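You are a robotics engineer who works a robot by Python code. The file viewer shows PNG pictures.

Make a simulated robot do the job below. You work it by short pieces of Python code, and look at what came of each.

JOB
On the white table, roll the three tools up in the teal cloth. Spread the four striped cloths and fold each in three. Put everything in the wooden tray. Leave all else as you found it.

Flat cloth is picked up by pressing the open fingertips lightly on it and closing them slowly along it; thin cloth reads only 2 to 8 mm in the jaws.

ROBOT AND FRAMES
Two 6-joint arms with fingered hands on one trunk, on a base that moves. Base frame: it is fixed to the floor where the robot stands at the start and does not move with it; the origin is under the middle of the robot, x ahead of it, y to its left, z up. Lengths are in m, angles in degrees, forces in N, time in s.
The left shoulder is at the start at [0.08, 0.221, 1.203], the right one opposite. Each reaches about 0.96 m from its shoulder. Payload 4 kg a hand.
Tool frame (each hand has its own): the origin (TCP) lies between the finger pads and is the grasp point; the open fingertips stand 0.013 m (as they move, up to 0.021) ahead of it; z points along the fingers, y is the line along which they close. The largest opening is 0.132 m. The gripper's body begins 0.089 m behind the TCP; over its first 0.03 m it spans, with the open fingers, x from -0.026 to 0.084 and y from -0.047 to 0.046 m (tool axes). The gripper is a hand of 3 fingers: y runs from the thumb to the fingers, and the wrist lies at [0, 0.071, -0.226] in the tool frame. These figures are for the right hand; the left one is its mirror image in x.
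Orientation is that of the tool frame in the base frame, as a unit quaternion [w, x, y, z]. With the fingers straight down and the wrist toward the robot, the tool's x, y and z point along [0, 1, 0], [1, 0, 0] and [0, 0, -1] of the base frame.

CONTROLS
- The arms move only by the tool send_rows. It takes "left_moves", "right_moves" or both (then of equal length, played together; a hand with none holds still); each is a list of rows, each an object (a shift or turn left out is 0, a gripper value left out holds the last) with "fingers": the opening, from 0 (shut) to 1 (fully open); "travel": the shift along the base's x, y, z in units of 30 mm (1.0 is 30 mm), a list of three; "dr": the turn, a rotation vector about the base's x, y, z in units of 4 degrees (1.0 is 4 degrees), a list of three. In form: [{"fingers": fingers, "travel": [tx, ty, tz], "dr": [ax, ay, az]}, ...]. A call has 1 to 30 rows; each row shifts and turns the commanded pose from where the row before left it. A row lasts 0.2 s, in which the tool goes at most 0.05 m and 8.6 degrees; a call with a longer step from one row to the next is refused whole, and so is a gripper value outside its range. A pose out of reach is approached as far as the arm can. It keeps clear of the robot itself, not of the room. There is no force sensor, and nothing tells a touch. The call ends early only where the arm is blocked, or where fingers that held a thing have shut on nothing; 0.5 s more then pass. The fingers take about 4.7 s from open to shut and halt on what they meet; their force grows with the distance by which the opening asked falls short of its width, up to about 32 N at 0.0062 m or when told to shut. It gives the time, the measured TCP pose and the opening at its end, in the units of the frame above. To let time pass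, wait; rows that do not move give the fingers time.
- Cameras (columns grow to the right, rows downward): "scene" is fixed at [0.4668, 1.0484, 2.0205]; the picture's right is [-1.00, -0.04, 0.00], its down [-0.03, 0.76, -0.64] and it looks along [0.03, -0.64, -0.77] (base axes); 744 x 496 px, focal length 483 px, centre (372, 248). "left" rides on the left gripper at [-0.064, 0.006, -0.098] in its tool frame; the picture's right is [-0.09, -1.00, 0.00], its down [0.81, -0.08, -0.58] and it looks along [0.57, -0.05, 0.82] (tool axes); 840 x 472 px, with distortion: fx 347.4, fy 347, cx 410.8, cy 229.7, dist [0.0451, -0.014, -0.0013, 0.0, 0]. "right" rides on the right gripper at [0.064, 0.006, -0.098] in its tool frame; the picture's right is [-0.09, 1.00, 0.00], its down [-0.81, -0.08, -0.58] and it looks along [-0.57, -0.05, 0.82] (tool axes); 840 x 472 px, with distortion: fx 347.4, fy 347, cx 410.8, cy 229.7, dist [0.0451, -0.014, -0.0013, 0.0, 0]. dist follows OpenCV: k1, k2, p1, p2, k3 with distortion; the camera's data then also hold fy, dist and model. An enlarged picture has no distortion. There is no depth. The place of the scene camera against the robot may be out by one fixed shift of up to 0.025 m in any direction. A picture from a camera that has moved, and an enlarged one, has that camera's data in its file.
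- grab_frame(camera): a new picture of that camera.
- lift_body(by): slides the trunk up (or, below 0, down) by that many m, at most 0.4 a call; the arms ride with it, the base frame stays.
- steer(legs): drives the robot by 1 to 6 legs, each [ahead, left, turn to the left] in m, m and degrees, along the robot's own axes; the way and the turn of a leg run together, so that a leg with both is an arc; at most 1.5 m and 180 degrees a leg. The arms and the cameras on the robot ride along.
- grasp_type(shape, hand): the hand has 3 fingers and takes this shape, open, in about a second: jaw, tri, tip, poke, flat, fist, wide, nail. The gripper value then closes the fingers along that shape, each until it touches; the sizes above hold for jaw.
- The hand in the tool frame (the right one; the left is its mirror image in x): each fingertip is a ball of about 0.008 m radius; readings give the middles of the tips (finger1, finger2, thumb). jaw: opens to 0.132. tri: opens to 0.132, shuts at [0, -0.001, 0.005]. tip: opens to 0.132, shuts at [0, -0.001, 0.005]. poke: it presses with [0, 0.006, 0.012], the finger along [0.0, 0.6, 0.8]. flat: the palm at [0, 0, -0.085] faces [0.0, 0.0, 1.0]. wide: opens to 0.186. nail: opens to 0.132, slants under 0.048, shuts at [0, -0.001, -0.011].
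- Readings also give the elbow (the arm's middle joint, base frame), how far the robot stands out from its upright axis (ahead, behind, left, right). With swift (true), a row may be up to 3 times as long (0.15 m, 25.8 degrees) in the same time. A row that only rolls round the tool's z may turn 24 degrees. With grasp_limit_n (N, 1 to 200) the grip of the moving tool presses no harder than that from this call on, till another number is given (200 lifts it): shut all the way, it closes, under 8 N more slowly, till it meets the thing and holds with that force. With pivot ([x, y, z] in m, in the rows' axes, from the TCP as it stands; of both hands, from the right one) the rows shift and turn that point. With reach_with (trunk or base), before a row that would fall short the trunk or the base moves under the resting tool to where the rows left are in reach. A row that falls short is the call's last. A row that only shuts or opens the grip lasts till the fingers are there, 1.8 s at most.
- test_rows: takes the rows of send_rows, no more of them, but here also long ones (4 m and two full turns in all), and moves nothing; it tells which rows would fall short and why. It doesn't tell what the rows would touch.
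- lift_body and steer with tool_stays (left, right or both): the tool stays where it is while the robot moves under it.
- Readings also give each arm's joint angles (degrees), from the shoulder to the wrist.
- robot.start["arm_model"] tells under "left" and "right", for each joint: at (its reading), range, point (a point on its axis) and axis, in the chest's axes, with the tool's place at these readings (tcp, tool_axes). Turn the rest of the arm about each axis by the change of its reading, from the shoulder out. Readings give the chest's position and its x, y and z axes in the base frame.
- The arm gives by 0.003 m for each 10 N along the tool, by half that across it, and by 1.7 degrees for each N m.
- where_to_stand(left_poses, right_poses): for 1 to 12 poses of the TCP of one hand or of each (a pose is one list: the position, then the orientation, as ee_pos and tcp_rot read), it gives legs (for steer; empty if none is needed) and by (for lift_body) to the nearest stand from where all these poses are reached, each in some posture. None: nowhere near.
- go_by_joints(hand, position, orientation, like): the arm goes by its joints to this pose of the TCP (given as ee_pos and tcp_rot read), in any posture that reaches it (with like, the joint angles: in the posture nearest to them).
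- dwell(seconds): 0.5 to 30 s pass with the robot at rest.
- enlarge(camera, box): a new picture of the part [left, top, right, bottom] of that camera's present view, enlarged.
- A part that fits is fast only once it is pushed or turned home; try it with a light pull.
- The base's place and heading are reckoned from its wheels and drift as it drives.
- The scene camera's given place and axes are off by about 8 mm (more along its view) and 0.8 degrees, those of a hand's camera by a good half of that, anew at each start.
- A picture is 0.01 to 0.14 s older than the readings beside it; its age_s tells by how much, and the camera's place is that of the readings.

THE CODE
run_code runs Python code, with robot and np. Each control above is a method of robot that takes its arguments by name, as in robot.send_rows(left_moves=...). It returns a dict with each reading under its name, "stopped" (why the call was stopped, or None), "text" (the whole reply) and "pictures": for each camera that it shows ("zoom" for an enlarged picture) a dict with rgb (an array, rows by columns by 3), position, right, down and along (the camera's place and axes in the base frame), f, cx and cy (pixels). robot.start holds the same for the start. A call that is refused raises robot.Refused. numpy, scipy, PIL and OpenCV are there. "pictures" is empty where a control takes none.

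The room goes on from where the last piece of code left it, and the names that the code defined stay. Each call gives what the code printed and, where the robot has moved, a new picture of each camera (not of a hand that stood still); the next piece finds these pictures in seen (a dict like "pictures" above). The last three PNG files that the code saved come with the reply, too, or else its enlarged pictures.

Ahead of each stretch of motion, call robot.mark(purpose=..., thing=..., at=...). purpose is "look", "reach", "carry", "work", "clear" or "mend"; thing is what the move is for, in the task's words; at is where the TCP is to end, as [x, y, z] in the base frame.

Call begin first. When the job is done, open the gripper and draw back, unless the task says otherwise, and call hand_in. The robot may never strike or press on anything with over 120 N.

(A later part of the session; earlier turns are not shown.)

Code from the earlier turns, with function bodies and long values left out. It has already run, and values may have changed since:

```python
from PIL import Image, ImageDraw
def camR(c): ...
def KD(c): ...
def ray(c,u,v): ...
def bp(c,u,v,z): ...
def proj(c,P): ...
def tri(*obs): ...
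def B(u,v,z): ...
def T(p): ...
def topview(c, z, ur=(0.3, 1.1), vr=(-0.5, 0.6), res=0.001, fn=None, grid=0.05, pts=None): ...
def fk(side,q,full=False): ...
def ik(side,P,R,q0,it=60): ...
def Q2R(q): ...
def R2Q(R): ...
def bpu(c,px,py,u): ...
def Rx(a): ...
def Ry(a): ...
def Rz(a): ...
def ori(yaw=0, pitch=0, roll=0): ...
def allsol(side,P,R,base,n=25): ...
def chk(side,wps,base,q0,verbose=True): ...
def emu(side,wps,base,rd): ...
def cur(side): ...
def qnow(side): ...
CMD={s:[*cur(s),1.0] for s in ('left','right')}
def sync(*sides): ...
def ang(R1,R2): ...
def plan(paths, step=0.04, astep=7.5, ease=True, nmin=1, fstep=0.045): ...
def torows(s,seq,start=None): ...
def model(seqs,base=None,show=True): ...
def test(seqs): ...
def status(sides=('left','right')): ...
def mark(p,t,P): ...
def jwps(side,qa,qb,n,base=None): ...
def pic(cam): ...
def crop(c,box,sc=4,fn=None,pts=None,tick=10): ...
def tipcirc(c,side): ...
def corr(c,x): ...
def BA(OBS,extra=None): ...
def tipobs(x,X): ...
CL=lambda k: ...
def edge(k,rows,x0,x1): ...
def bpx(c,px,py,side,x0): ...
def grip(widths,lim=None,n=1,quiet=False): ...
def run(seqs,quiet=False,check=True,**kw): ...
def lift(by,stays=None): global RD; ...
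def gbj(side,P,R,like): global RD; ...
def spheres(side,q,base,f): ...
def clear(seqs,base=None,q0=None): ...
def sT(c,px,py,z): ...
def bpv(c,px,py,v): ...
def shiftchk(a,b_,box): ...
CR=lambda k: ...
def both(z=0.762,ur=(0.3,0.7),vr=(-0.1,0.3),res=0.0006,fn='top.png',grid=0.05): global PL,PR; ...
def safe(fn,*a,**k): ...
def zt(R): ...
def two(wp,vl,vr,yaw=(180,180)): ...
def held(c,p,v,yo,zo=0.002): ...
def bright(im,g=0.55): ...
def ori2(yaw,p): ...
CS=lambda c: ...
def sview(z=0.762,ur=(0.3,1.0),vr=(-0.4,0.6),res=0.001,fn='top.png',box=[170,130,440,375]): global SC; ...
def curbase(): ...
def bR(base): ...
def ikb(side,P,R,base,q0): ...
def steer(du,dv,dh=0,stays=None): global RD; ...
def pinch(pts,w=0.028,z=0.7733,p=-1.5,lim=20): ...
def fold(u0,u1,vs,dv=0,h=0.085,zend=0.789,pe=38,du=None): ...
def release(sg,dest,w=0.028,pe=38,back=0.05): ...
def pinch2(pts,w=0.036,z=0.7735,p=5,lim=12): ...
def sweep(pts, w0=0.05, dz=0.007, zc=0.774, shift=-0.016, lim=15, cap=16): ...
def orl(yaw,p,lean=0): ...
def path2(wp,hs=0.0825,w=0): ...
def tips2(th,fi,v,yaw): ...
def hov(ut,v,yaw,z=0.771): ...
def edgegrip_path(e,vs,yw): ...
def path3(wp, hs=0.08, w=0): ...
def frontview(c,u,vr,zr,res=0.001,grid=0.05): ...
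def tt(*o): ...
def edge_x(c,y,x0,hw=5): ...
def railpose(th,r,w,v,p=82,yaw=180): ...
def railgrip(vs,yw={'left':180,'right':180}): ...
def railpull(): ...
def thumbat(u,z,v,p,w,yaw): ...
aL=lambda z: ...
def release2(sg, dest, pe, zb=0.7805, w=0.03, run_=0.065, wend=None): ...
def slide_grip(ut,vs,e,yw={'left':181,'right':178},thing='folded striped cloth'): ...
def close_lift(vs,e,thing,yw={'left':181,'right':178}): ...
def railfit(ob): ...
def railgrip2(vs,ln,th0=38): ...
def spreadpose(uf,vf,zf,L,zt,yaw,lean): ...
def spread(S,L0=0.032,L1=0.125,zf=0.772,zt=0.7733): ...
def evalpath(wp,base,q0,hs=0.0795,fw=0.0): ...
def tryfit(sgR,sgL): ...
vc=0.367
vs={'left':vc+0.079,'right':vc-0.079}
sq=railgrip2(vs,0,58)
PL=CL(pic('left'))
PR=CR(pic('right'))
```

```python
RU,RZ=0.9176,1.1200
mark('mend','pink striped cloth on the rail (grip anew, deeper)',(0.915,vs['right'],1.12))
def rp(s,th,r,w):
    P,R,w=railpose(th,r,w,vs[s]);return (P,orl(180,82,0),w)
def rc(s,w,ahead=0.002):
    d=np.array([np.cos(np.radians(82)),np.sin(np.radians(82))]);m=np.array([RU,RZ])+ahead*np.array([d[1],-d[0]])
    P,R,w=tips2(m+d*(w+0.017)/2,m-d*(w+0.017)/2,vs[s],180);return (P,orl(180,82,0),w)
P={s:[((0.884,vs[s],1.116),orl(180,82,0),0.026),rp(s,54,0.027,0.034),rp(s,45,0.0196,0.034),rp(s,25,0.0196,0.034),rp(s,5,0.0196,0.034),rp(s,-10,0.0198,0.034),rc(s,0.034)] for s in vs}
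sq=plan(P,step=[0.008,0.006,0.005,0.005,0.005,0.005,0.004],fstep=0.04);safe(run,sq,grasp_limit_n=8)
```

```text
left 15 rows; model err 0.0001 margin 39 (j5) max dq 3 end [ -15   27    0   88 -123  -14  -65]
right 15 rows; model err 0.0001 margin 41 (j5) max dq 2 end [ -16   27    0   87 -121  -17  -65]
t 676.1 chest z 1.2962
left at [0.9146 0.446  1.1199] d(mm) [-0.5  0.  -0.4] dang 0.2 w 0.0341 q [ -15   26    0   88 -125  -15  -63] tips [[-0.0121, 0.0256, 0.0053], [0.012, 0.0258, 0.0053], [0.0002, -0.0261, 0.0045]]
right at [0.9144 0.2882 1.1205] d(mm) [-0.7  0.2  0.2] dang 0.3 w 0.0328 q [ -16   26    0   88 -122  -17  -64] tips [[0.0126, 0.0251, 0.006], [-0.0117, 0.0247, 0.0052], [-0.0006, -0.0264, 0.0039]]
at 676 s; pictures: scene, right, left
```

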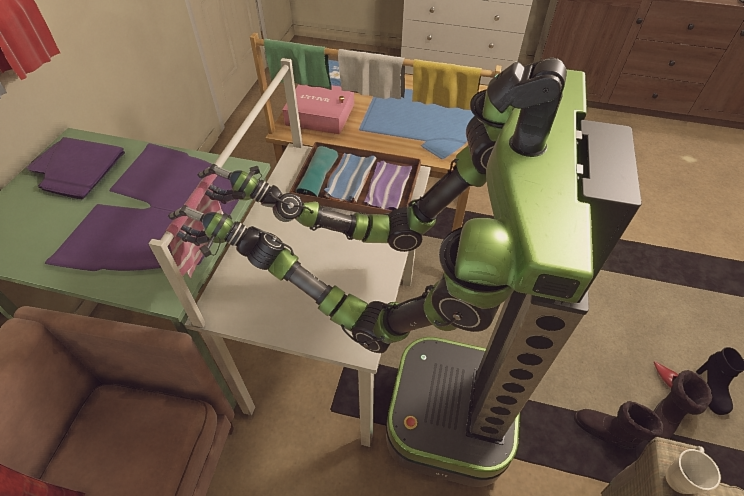

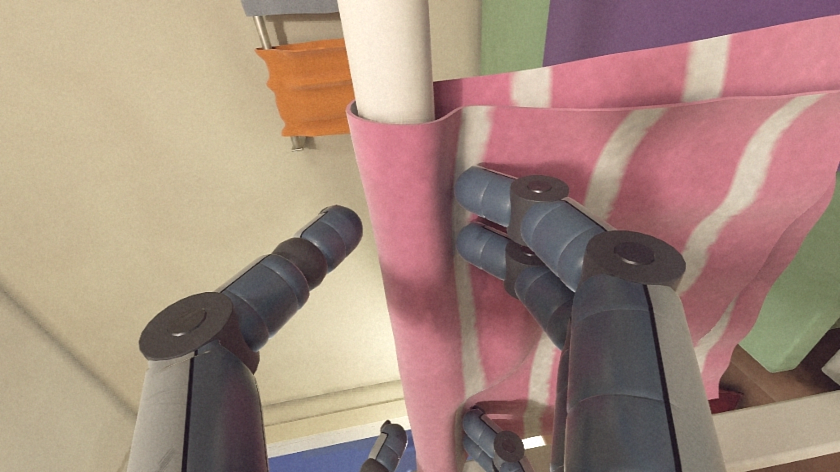

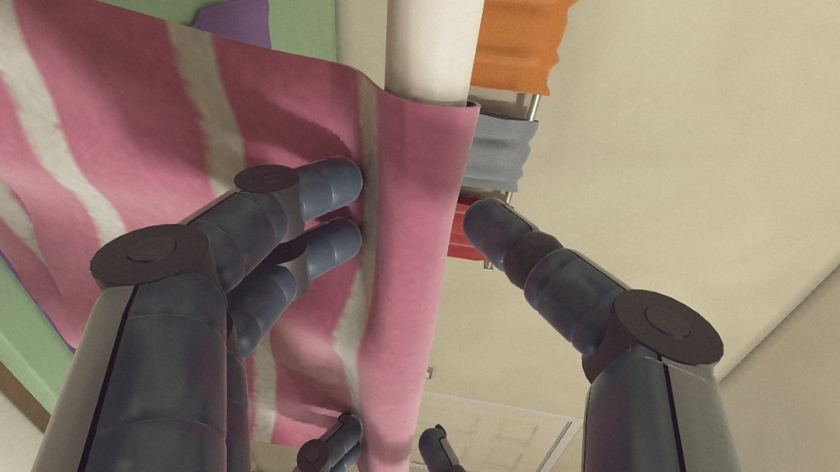

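```python
safe(grip,{'left':0,'right':0},8)
mark('carry','pink striped cloth off the rail',(0.884,vs['right'],1.125))
railpull()
```

```text
left 1 rows; model err 0.0000 margin 41 (j5) max dq 2 end [ -15   27    0   88 -123  -14  -65]
right 1 rows; model err 0.0000 margin 43 (j5) max dq 1 end [ -16   27    0   87 -121  -17  -65]
t 678.4 chest z 1.2962
left at [0.9144 0.4461 1.1197] d(mm) [-0.7  0.1 -0.6] dang 0.1 w 0.0191 q [ -15   26    0   88 -125  -15  -63] tips [[-0.0122, 0.0186, 0.0056], [0.012, 0.0182, 0.0055], [-0.0001, -0.0188, 0.004]]
right at [0.914  0.2887 1.1207] d(mm) [-1.1  0.7  0.4] dang 0.1 w 0.0159 q [ -16   26    0   88 -122  -17  -65] tips [[0.0117, 0.0188, 0.0064], [-0.0119, 0.0191, 0.0062], [0.0004, -0.0188, 0.005]]
left 11 rows; model err 0.0001 margin 43 (j5) max dq 4 end [ -16   23    0   95 -110  -14  -79]
right 11 rows; model err 0.0001 margin 45 (j5) max dq 3 end [ -17   23    0   95 -110  -16  -78]
t 681.1 chest z 1.2962
left at [0.8839 0.4453 1.1261] d(mm) [-0.6 -0.7  0.4] dang 0.2 w 0.009 q [ -16   23    0   95 -112  -14  -76] tips [[-0.0118, 0.0075, 0.0036], [0.0118, 0.0074, 0.0025], [0.0003, -0.0082, 0.0008]]
right at [0.884  0.2889 1.1259] d(mm) [-0.4  0.9  0.2] dang 0.1 w 0.0085 q [ -17   22    0   95 -112  -16  -76] tips [[0.0122, 0.0093, 0.0042], [-0.0118, 0.0107, 0.0046], [-0.0001, -0.007, 0.0018]]
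at 681 s; pictures: scene, right, left
```

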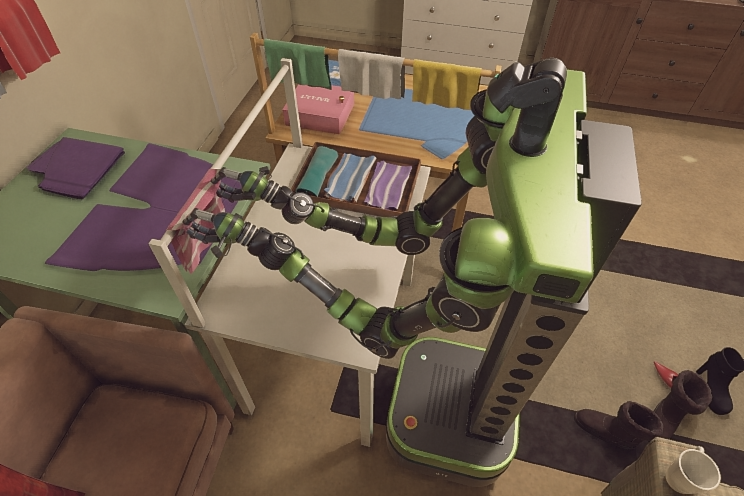

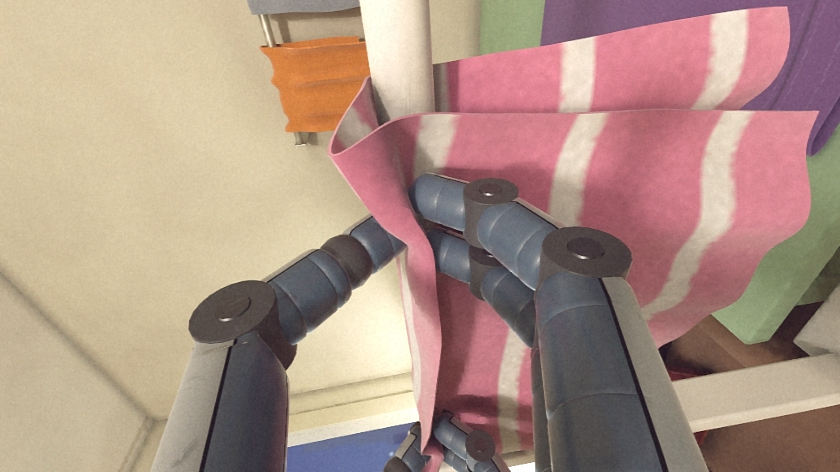

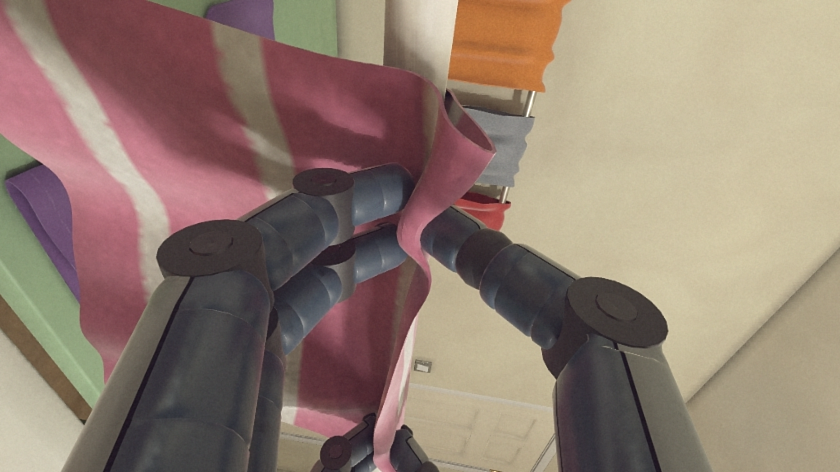

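```python
mark('carry','pink striped cloth off the rail to the table',(0.608,vc-0.079,0.787))
wp=[(0.85,vc,1.137,78,180,180,0),(0.78,vc,1.155,68,180,179,0),(0.725,vc,1.145,60,180,178,0),(0.75,vc,1.075,57,180,177,0)]
SQ=plan(path3(wp,hs=0.079),step=[0.014,0.02,0.022,0.022],astep=5);clear(SQ);safe(run,SQ,grasp_limit_n=20)
```

```text
clear {'rail': (0.004, 'r.f1@0'), 'postL': (0.042, 'l.f2@0'), 'arms': (0.034, 'wrist-wrist@13')}
left 14 rows; model err 0.0001 margin 8 (j7) max dq 16 end [ -22   11    0  123  -33  -42 -158]
right 14 rows; model err 0.0001 margin 14 (j7) max dq 15 end [ -23   11    0  123  -38  -43 -149]
t 685.4 chest z 1.2962
left at [0.7502 0.4464 1.0751] d(mm) [0.2 0.4 0.1] dang 0.2 w 0.0051 q [ -22   10    0  123  -34  -41 -157] tips [[-0.0115, 0.0056, 0.0038], [0.0125, 0.0059, 0.0032], [0.0004, -0.0066, 0.0016]]
right at [0.7493 0.2893 1.0752] d(mm) [-0.7  1.3  0.2] dang 0.1 w 0.0074 q [ -23   10    0  123  -39  -42 -148] tips [[0.0116, 0.0084, 0.0035], [-0.0123, 0.0099, 0.0037], [-0.0002, -0.0055, 0.0005]]
at 685 s; pictures: scene, right, left
```

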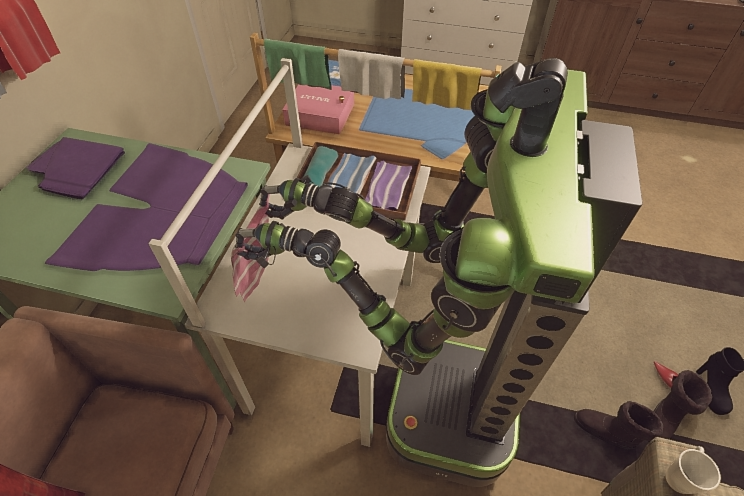

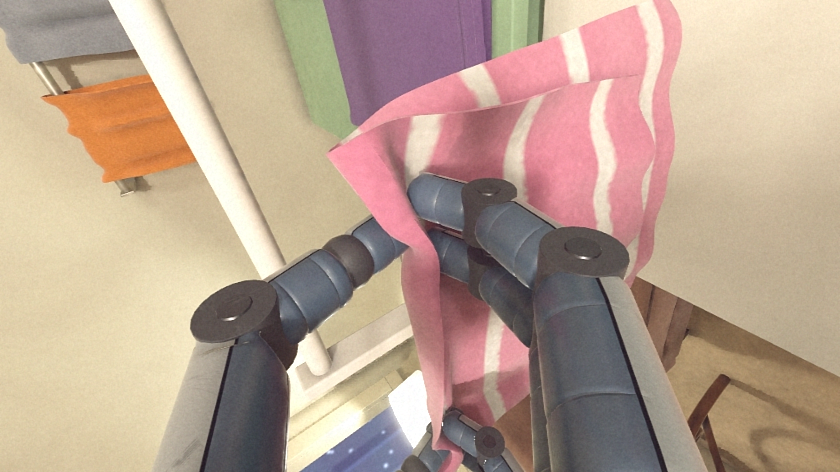

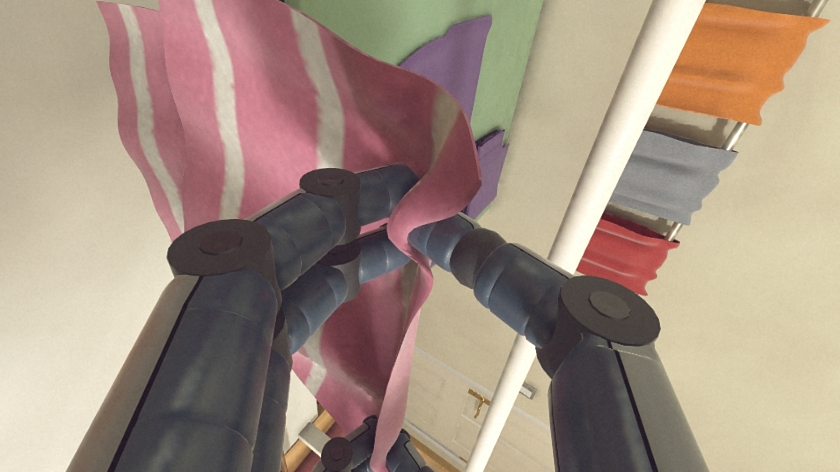

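```python
wp=[(0.815,vc,1.035,56,180,177,0),(0.845,vc,0.997,55,180,177,0),(0.82,vc,0.966,54,180,177,0),(0.72,vc,0.878,51,180,176,0),(0.638,vc,0.808,48,180,176,0),(0.608,vc,0.787,48,180,176,0)]
SQ=plan(path3(wp,hs=0.0795),step=[0.022,0.018,0.016,0.022,0.022,0.012],astep=5);clear(SQ);safe(run,SQ)
sview(z=0.763,ur=(0.45,1.0),vr=(0.1,0.6),res=0.0008,fn='top2.png',box=[180,200,400,380])
```

```text
clear {'table': (0.016, 'r.k1@23'), 'rail': (0.034, 'r.th@6'), 'arms': (0.034, 'wrist-wrist@22')}
left 24 rows; model err 0.0001 margin 14 (j7) max dq 5 end [-31 -18   0 109 -85 -31 -95]
right 24 rows; model err 0.0001 margin 23 (j7) max dq 4 end [-34 -17   0 107 -86 -37 -89]
t 693.1 chest z 1.2962
left at [0.6076 0.4456 0.787 ] d(mm) [-0.4 -0.9  0. ] dang 0.1 w 0.0051 q [-31 -18   0 108 -87 -31 -94] tips [[-0.0115, 0.0056, 0.0038], [0.0125, 0.0059, 0.0032], [0.0004, -0.0066, 0.0016]]
right at [0.6068 0.2879 0.7876] d(mm) [-1.2  0.4  0.6] dang 0.2 w 0.0074 q [-35 -17   0 106 -87 -38 -88] tips [[0.0116, 0.0084, 0.0035], [-0.0123, 0.0099, 0.0037], [-0.0002, -0.0055, 0.0005]]
at 693 s; pictures: scene, right, left, top2.png
```

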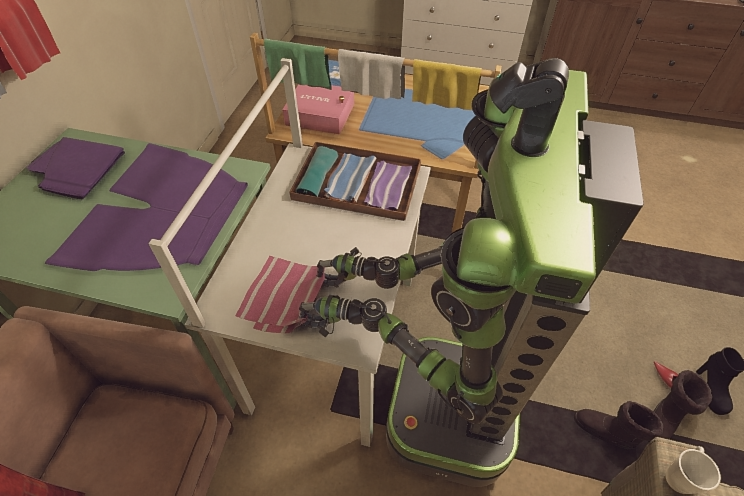

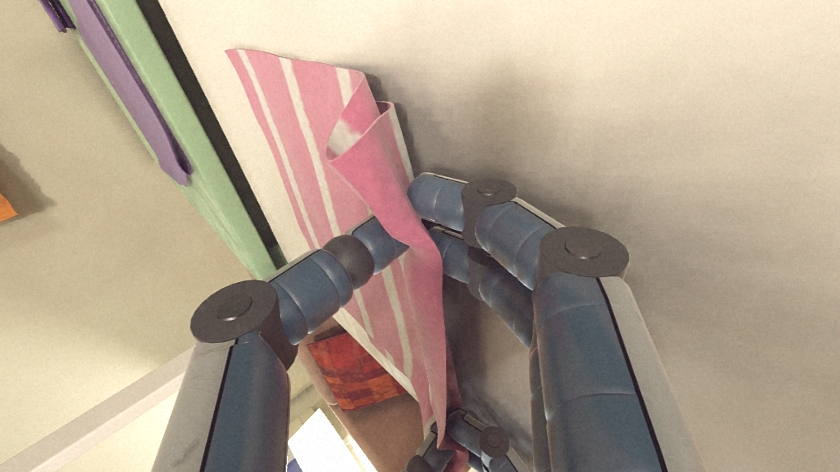

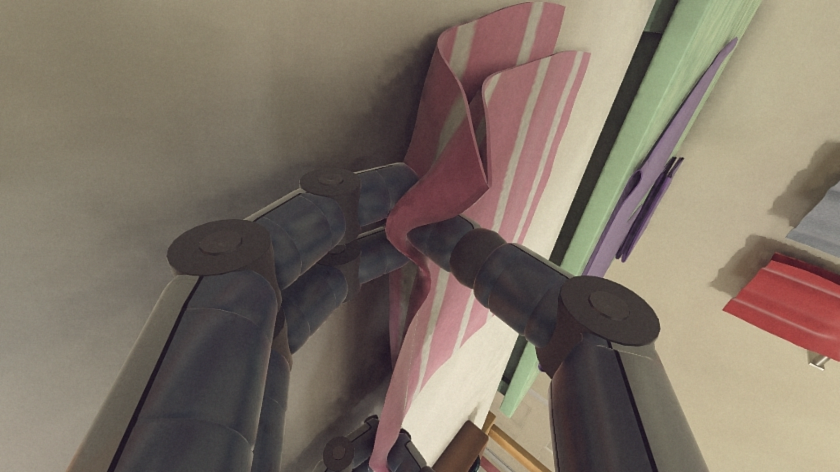

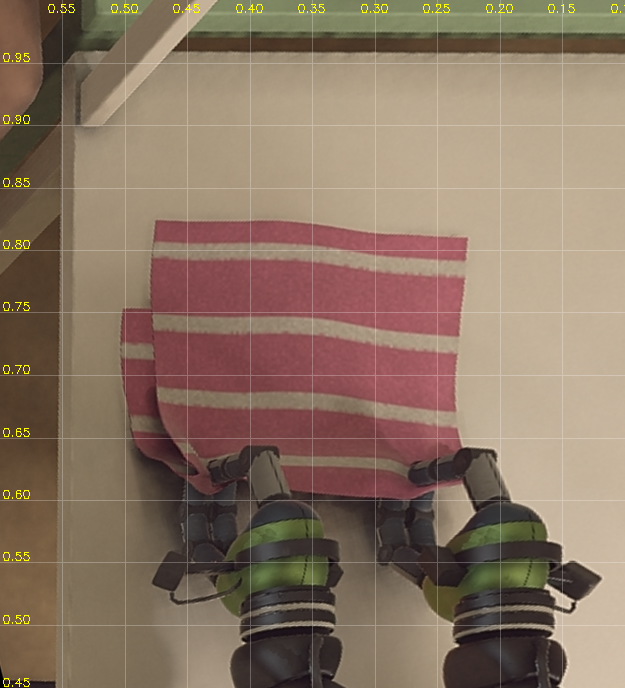

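```python
YAW={'left':181,'right':176}
dest={'left':((0.797,0.434,0.815),ori(181,0)),'right':((0.787,0.270,0.815),ori(176,0))}
release(1,dest,w=0.028,pe=48,back=0.025)
both(z=0.762,ur=(0.58,0.9),vr=(0.15,0.55),res=0.0006)
sview(z=0.763,ur=(0.45,1.0),vr=(0.1,0.6),res=0.0008,fn='top2.png',box=[180,200,400,380])
```

```text
clear {'table': (0.017, 'r.k1@0'), 'rail': (0.041, 'l.kt@13'), 'arms': (0.033, 'wrist-wrist@2')}
left 14 rows; model err 0.0001 margin 9 (j7) max dq 15 end [ -15   33    0   70  -12  -65 -163]
right 14 rows; model err 0.0001 margin 11 (j7) max dq 14 end [ -14   31    0   74  -11  -67 -161]
t 697.8 chest z 1.2962
left at [0.797  0.4334 0.8154] d(mm) [-0.  -0.6  0.4] dang 0.1 w 0.0282 q [ -15   32    0   71  -12  -65 -163] tips [[-0.0116, 0.0215, 0.0051], [0.0117, 0.0219, 0.0049], [0.0002, -0.0234, 0.0049]]
right at [0.7861 0.2701 0.8158] d(mm) [-0.9  0.1  0.8] dang 0.4 w 0.0274 q [ -14   30    0   76  -12  -66 -160] tips [[0.0123, 0.0215, 0.0048], [-0.0118, 0.0218, 0.0051], [-0.0004, -0.0232, 0.0045]]
at 698 s; pictures: scene, right, left, top.png, top2.png
```

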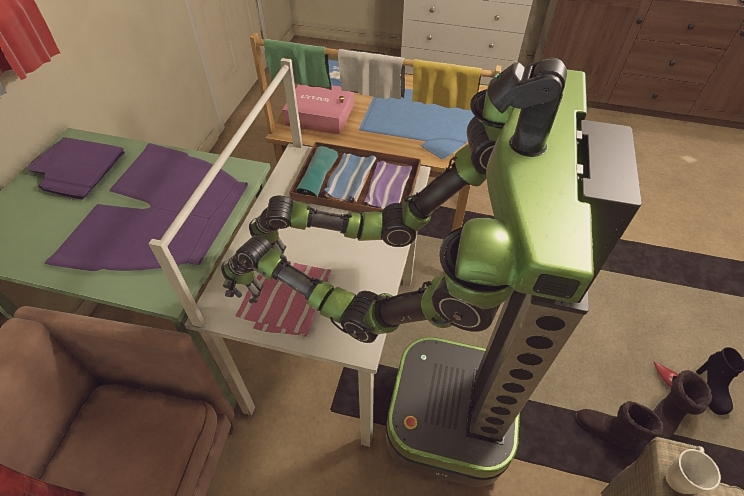

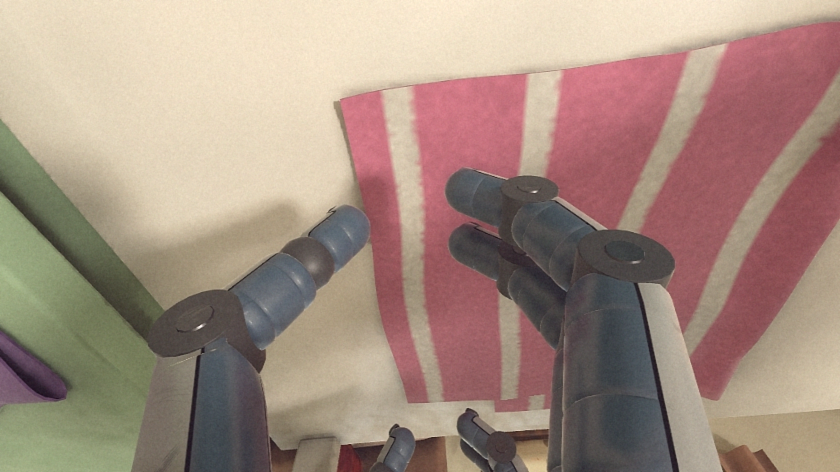

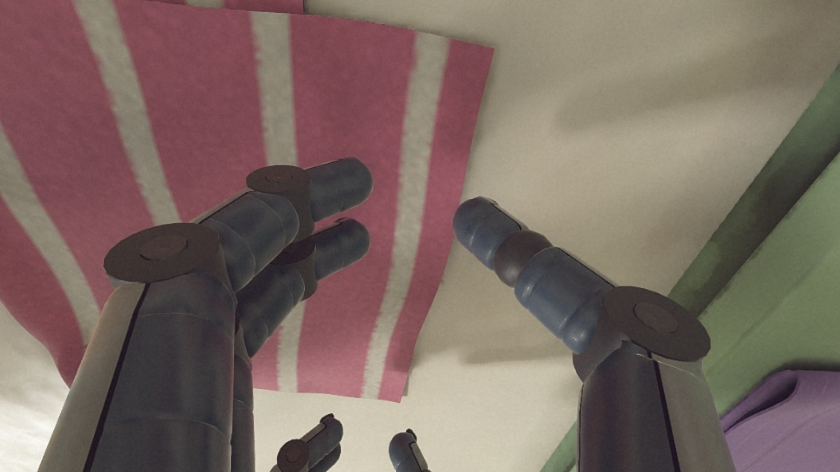

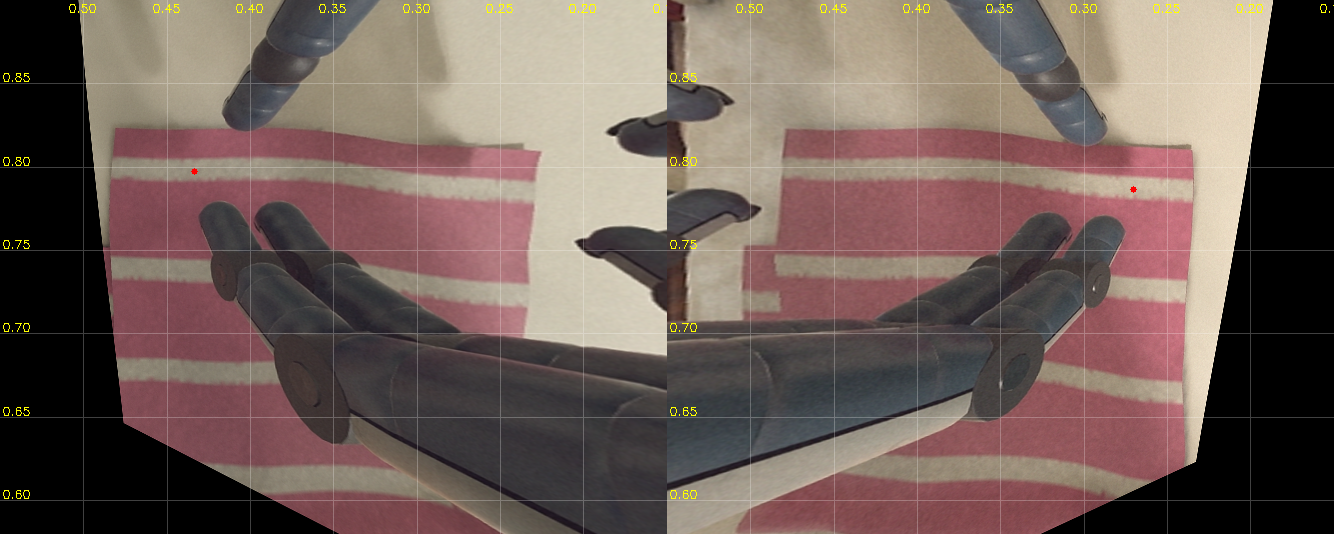

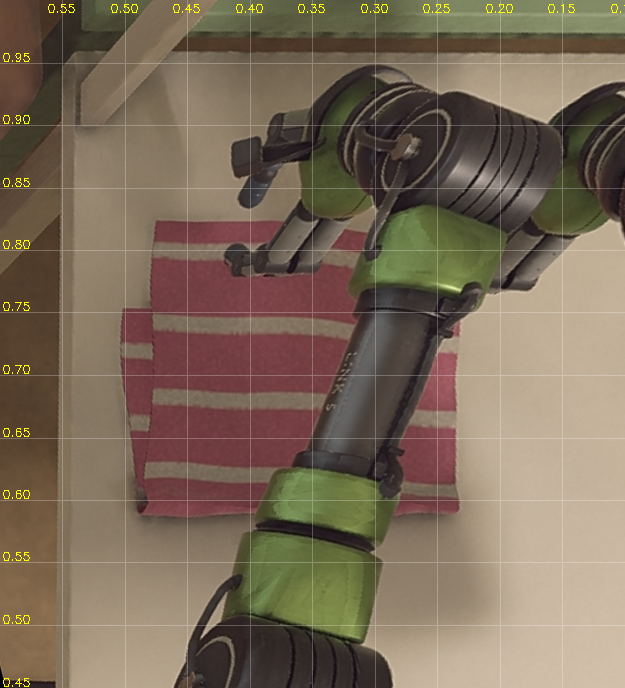

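```python
mark('reach','pink striped cloth, top hem',(0.784,0.275,0.7734))
pinch({'left':(0.796,0.440),'right':(0.784,0.275)},w=0.0278,z=0.7734,p=-1.5,lim=7.5)
sview(z=0.763,ur=(0.45,1.0),vr=(0.1,0.6),res=0.0008,fn='top2.png',box=[180,200,400,380])
```

```text
clear {'rail': (0.043, 'l.palmT@2'), 'arms': (0.039, 'wrist-wrist@0')}
left 5 rows; model err 0.0001 margin 9 (j7) max dq 3 end [ -14   33    0   64  -12  -60 -163]
right 5 rows; model err 0.0001 margin 12 (j7) max dq 3 end [ -14   30    0   68  -12  -62 -159]
t 699.1 chest z 1.2963
left at [0.7962 0.4389 0.7753] d(mm) [ 0.2 -1.1  1.9] dang 0.1 w 0.0283 q [ -15   33    0   64  -12  -60 -162] tips [[-0.0116, 0.0215, 0.0051], [0.0117, 0.0219, 0.0049], [-0.0001, -0.0218, 0.004]]
right at [0.7839 0.2748 0.7751] d(mm) [-0.1 -0.2  1.7] dang 0.3 w 0.0277 q [ -14   30    0   68  -12  -62 -159] tips [[0.0123, 0.0215, 0.0048], [-0.0118, 0.0218, 0.0051], [-0.0004, -0.0232, 0.0045]]
left 1 rows; model err 0.0000 margin 9 (j7) max dq 0 end [ -14   33    0   64  -12  -60 -163]
right 1 rows; model err 0.0000 margin 13 (j7) max dq 1 end [ -14   30    0   68  -12  -62 -159]
t 701.2 chest z 1.2962
left at [0.7962 0.4382 0.7761] d(mm) [ 0.2 -1.8  2.7] dang 0.3 w 0.0 q [ -15   33    0   64  -12  -60 -162] tips [[-0.0121, 0.0004, 0.0059], [0.0117, 0.005, 0.0064], [-0.0004, -0.005, 0.0036]]
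right at [0.7843 0.2756 0.7765] d(mm) [0.3 0.6 3.1] dang 0.3 w 0.0 q [ -14   30    0   68  -12  -62 -159] tips [[0.012, 0.0057, 0.0074], [-0.0121, 0.0056, 0.0056], [-0.0003, -0.0029, 0.0054]]
at 701 s; pictures: scene, right, left, top2.png
```

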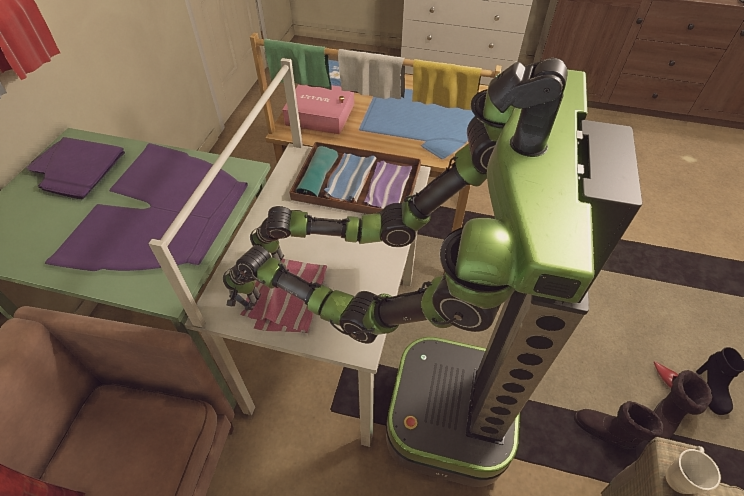

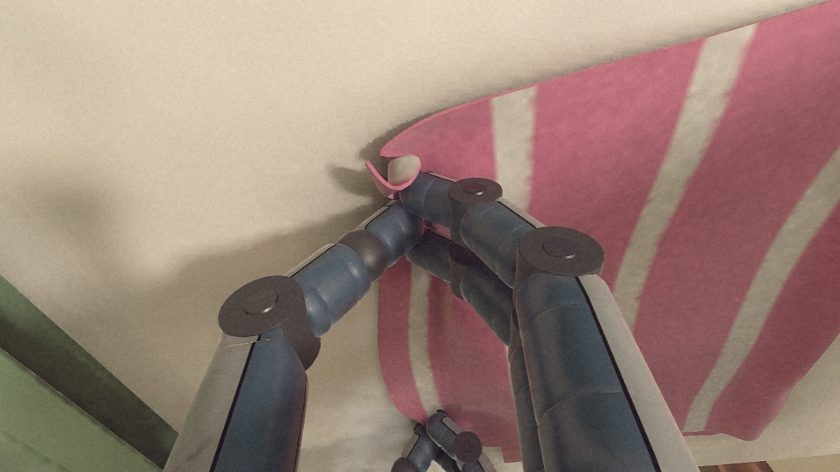

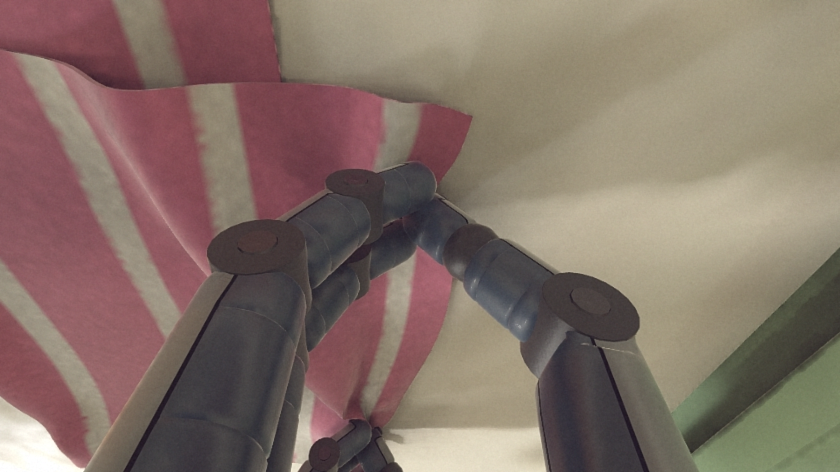

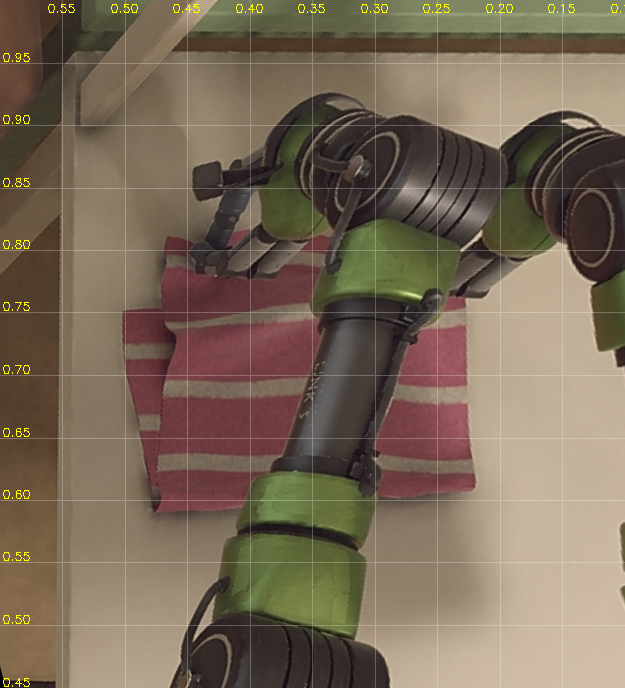

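```python
def zz(c,box): return robot.enlarge(camera=c,box=box)['pictures']['zoom']['rgb']
a=zz('left',[340,100,520,300]);b=zz('right',[375,380,495,472]);c=zz('right',[330,120,490,300]);d=zz('left',[310,385,430,472])
Image.fromarray(np.vstack([a,b])).save('a.png');Image.fromarray(np.vstack([c,d])).save('b.png')
```

```text
at 701 s; pictures: a.png, b.png
```

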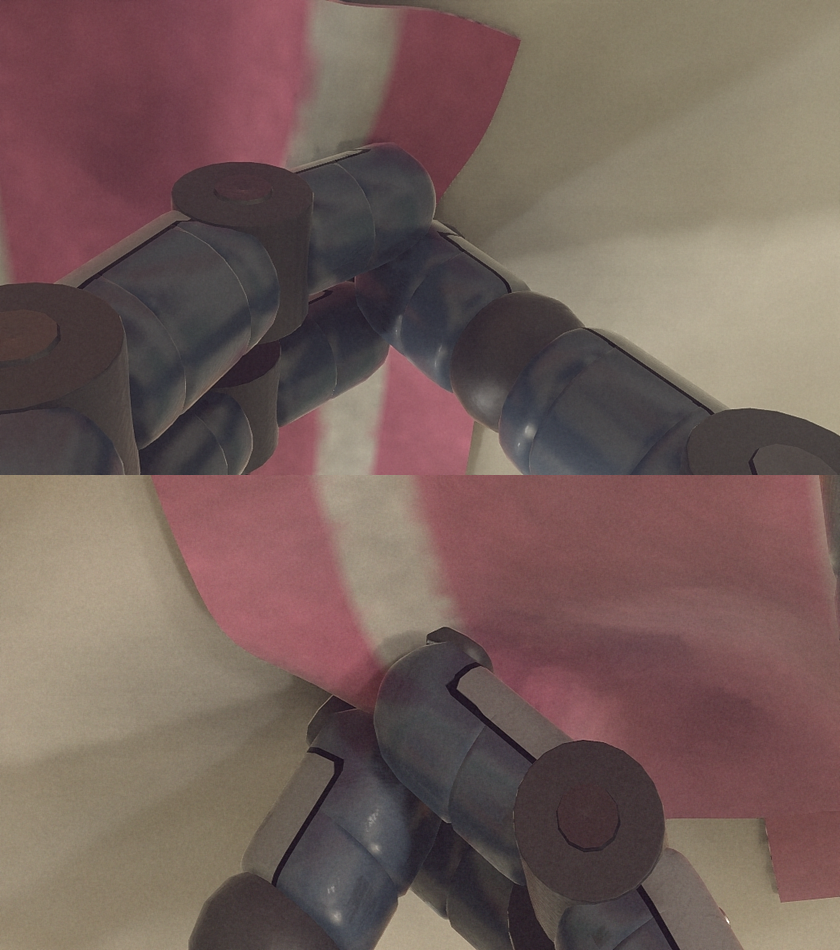

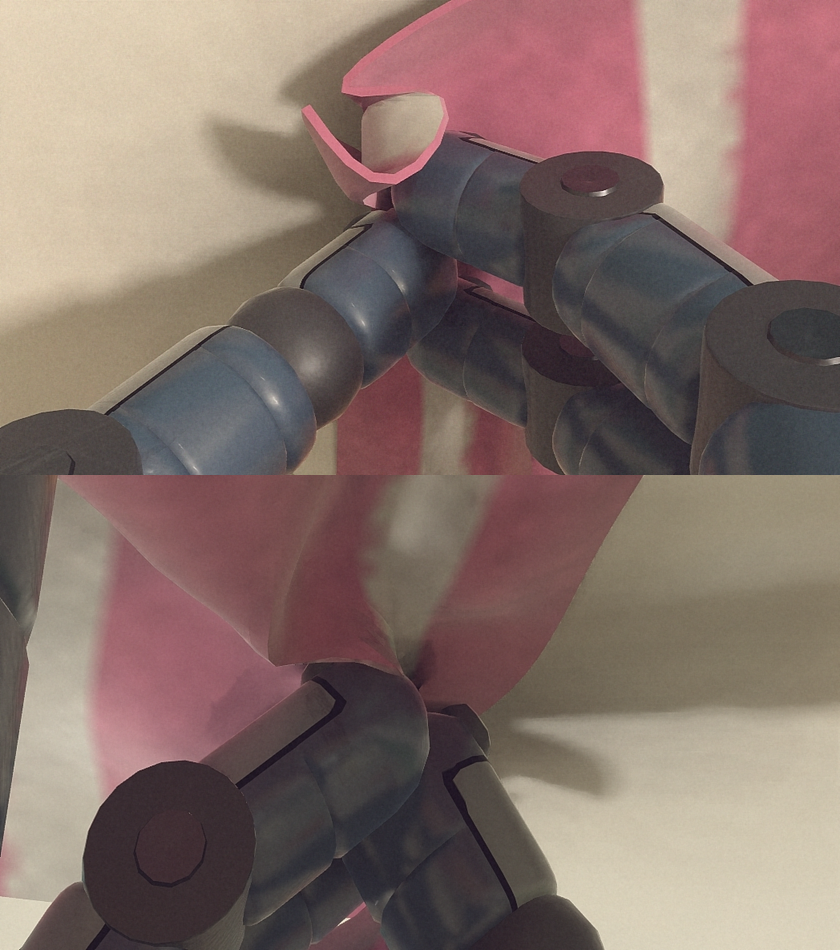

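```python
mark('mend','pink striped cloth, top hem (left pinch gathered nothing)',(0.785,0.438,0.795))
sq=plan({'left':[((0.795,0.439,0.786),ori(181,-1),0.006),((0.785,0.438,0.797),ori(181,0),0.034)],
         'right':[((0.784,0.275,0.783),ori(176,-1.5),0),((0.784,0.275,0.792),ori(176,-1),0)]},step=[0.007,0.008],fstep=0.043)
clear(sq);safe(run,sq)
both(z=0.762,ur=(0.66,0.9),vr=(0.15,0.55),res=0.0006)
sview(z=0.763,ur=(0.45,1.0),vr=(0.1,0.6),res=0.0008,fn='top2.png',box=[180,200,400,380])
```

```text
clear {'rail': (0.045, 'l.palmT@0'), 'arms': (0.037, 'wrist-wrist@7')}
left 8 rows; model err 0.0001 margin 9 (j7) max dq 1 end [ -15   31    0   72  -12  -64 -163]
right 8 rows; model err 0.0000 margin 12 (j7) max dq 1 end [ -14   30    0   71  -12  -64 -160]
t 703.6 chest z 1.2962
left at [0.7844 0.4373 0.797 ] d(mm) [-0.6 -0.7 -0. ] dang 0.3 w 0.035 q [ -15   30    0   72  -12  -64 -163] tips [[-0.0125, 0.0253, 0.0052], [0.0116, 0.025, 0.0056], [0.001, -0.0259, 0.004]]
right at [0.7839 0.2753 0.792 ] d(mm) [-0.1  0.3 -0. ] dang 0.2 w 0.0 q [ -14   30    0   72  -12  -64 -159] tips [[0.0113, 0.0043, 0.006], [-0.0121, 0.0056, 0.0056], [0.0, -0.0017, 0.0041]]
at 704 s; pictures: scene, right, left, top.png, top2.png
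```

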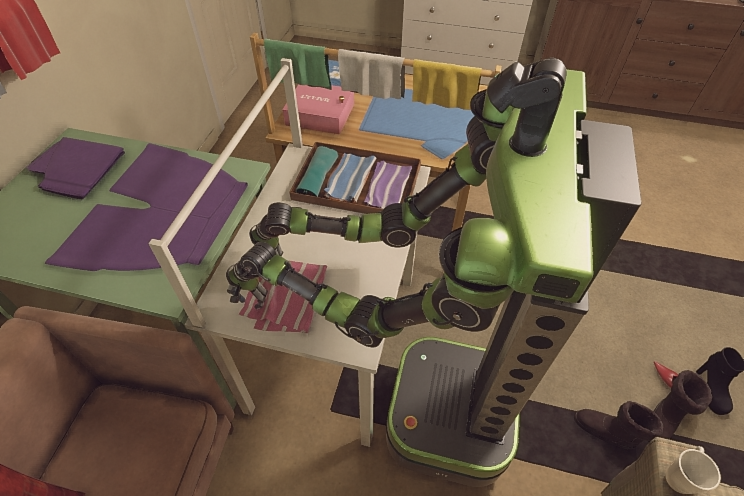

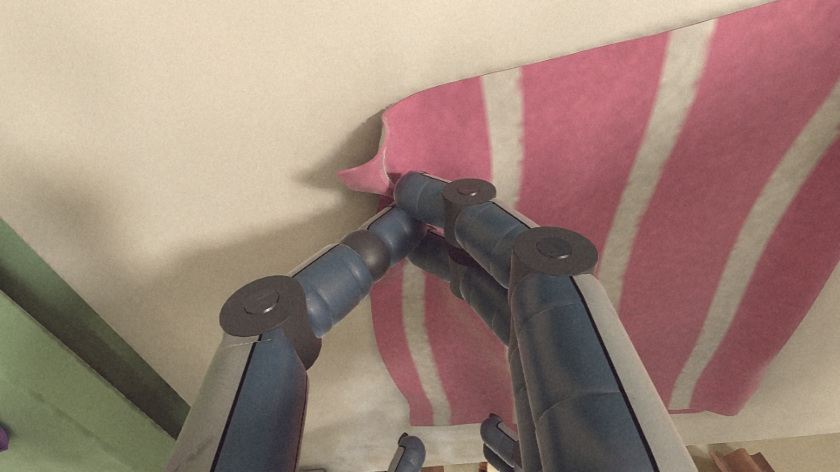

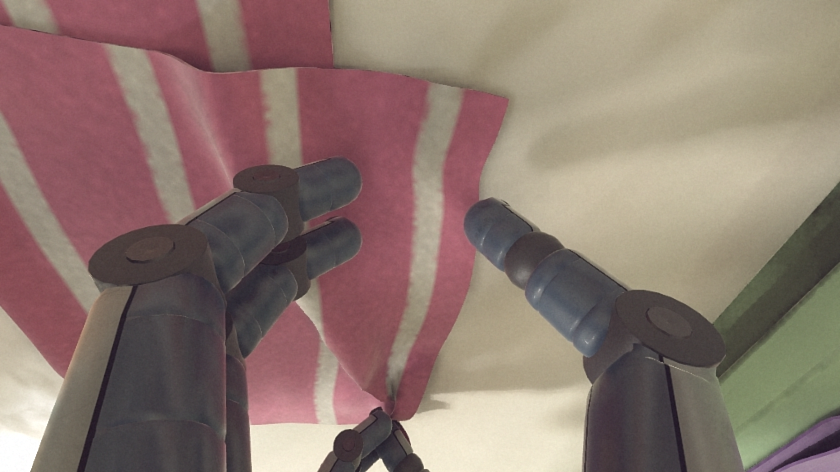

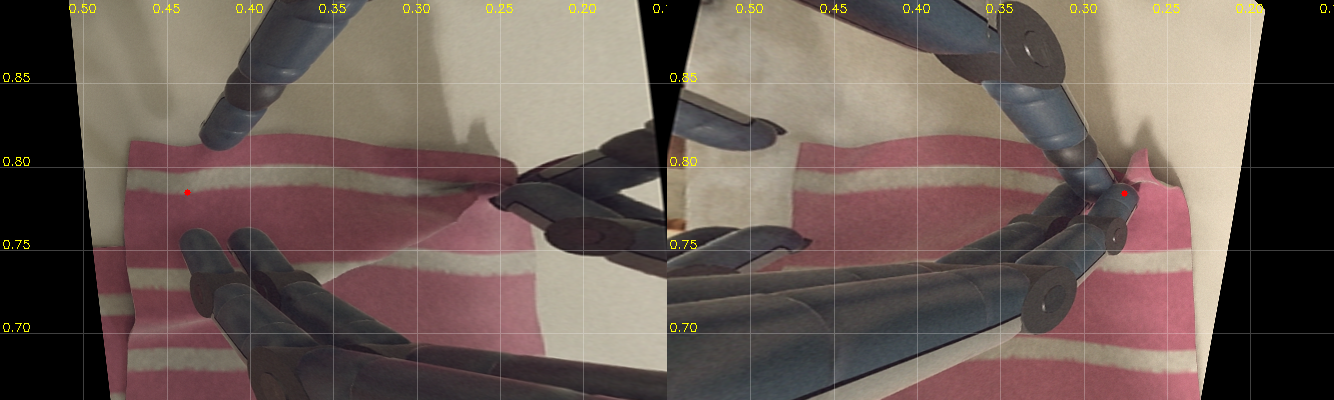

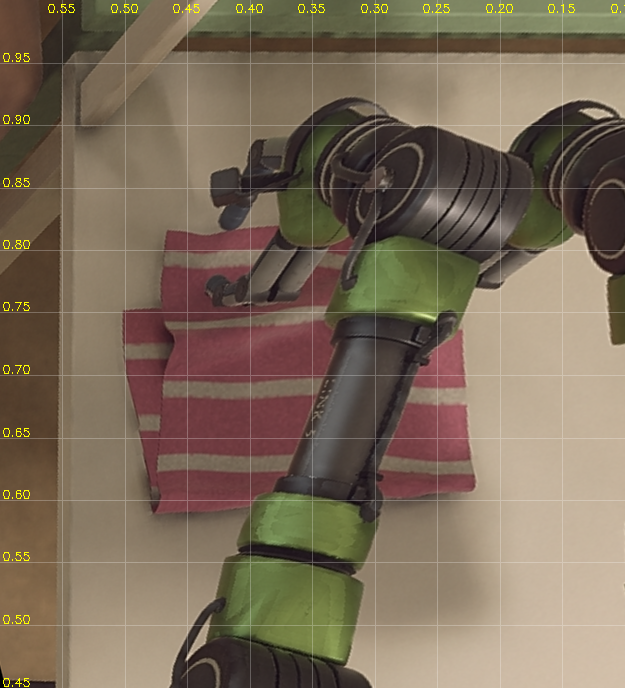

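```python
mark('reach','pink striped cloth, top hem',(0.7905,0.433,0.7732))
pinch({'left':(0.7905,0.433)},w=0.039,z=0.7731,p=-1.3,lim=7.5)
a=zz('left',[340,100,520,300]);b=zz('right',[375,380,495,472])
Image.fromarray(np.vstack([a,b])).save('a.png')
```

```text
clear {'rail': (0.049, 'l.palmT@1'), 'arms': (0.032, 'wrist-wrist@1')}
left 4 rows; model err 0.0001 margin 9 (j7) max dq 3 end [ -15   32    0   66  -12  -61 -162]
t 704.7 chest z 1.2962
left at [0.7898 0.4331 0.7747] d(mm) [-0.7  0.1  1.6] dang 0.1 w 0.0393 q [ -16   32    0   66  -13  -61 -162] tips [[-0.0126, 0.0267, 0.0054], [0.0121, 0.0284, 0.0049], [0.0, -0.0288, 0.0041]]
left 1 rows; model err 0.0000 margin 10 (j7) max dq 0 end [ -15   32    0   66  -12  -61 -162]
t 707.5 chest z 1.2962
left at [0.79   0.4325 0.7758] d(mm) [-0.5 -0.5  2.7] dang 0.2 w 0.0 q [ -16   32    0   66  -13  -61 -162] tips [[-0.0116, 0.0051, 0.0062], [0.0113, 0.0053, 0.0065], [0.0002, -0.0097, 0.0052]]
at 708 s; pictures: scene, left, a.png
```

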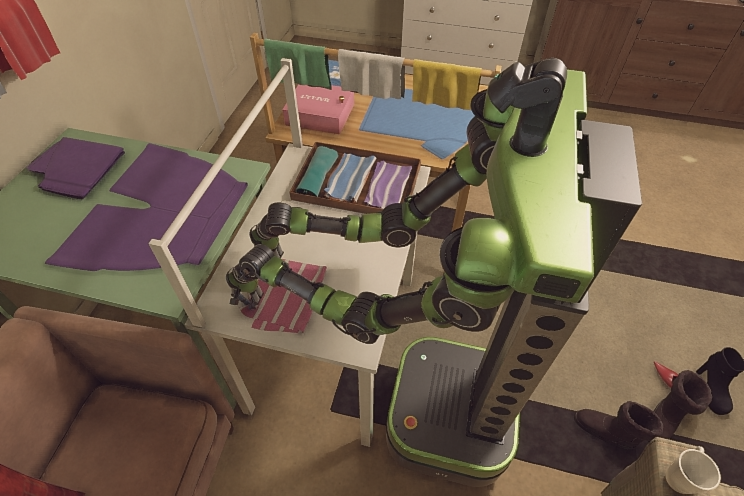

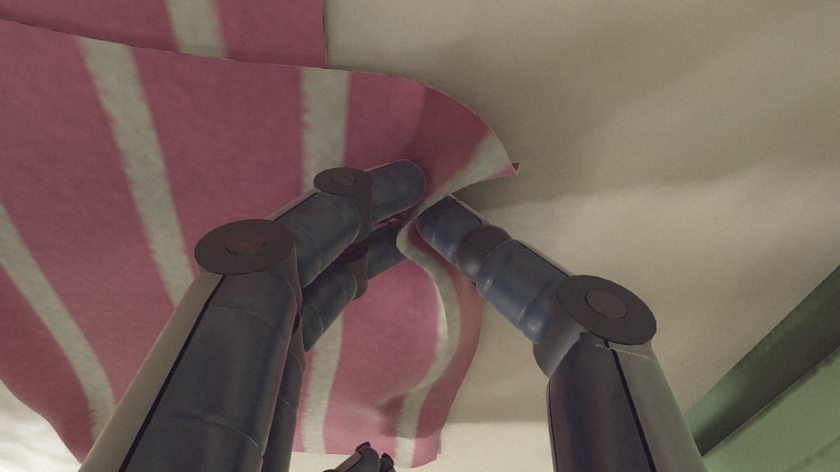

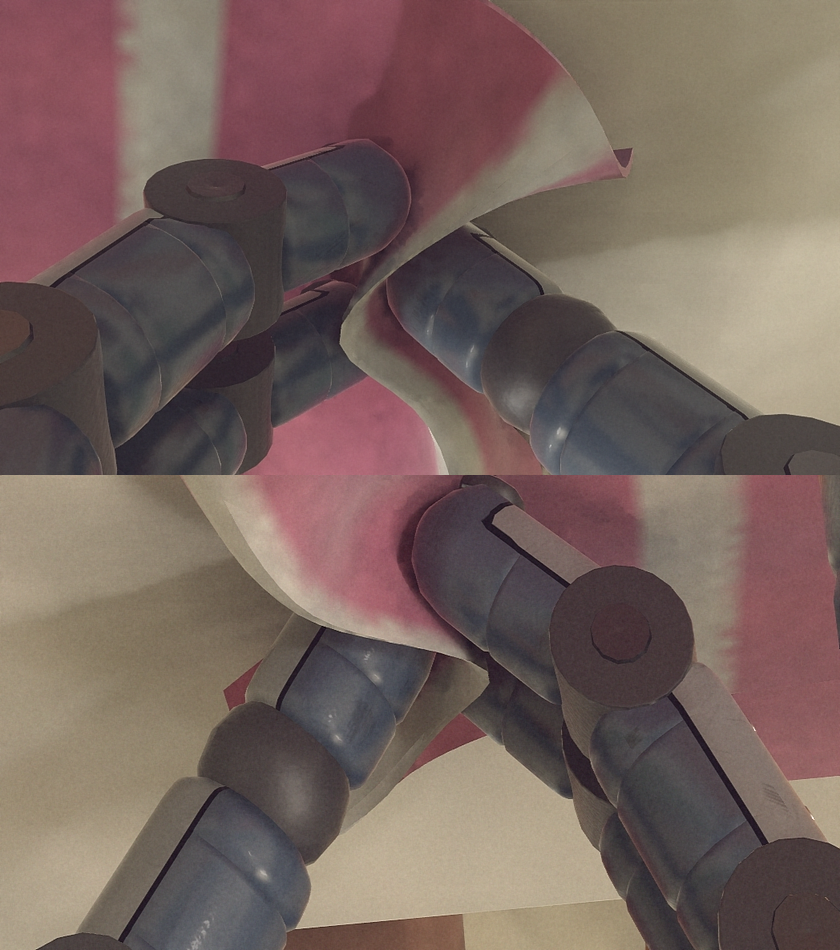

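```python
both(z=0.762,ur=(0.66,0.9),vr=(0.15,0.55),res=0.0006)
Image.fromarray(PR['rgb']).save('b.png');status()
```

```text
left at [0.79   0.4325 0.7758] d(mm) [-0.5 -0.5  2.7] dang 0.2 w 0.0 q [ -16   32    0   66  -13  -61 -162] tips [[-0.0116, 0.0051, 0.0062], [0.0113, 0.0053, 0.0065], [0.0002, -0.0097, 0.0052]]
right at [0.7838 0.2753 0.7923] d(mm) [-0.2  0.3  0.3] dang 0.2 w 0.0 q [ -14   30    0   71  -12  -64 -159] tips [[0.0121, 0.0041, 0.0048], [-0.0123, 0.003, 0.0055], [0.0002, -0.0042, 0.0044]]
at 710 s; pictures: top.png, b.png
```

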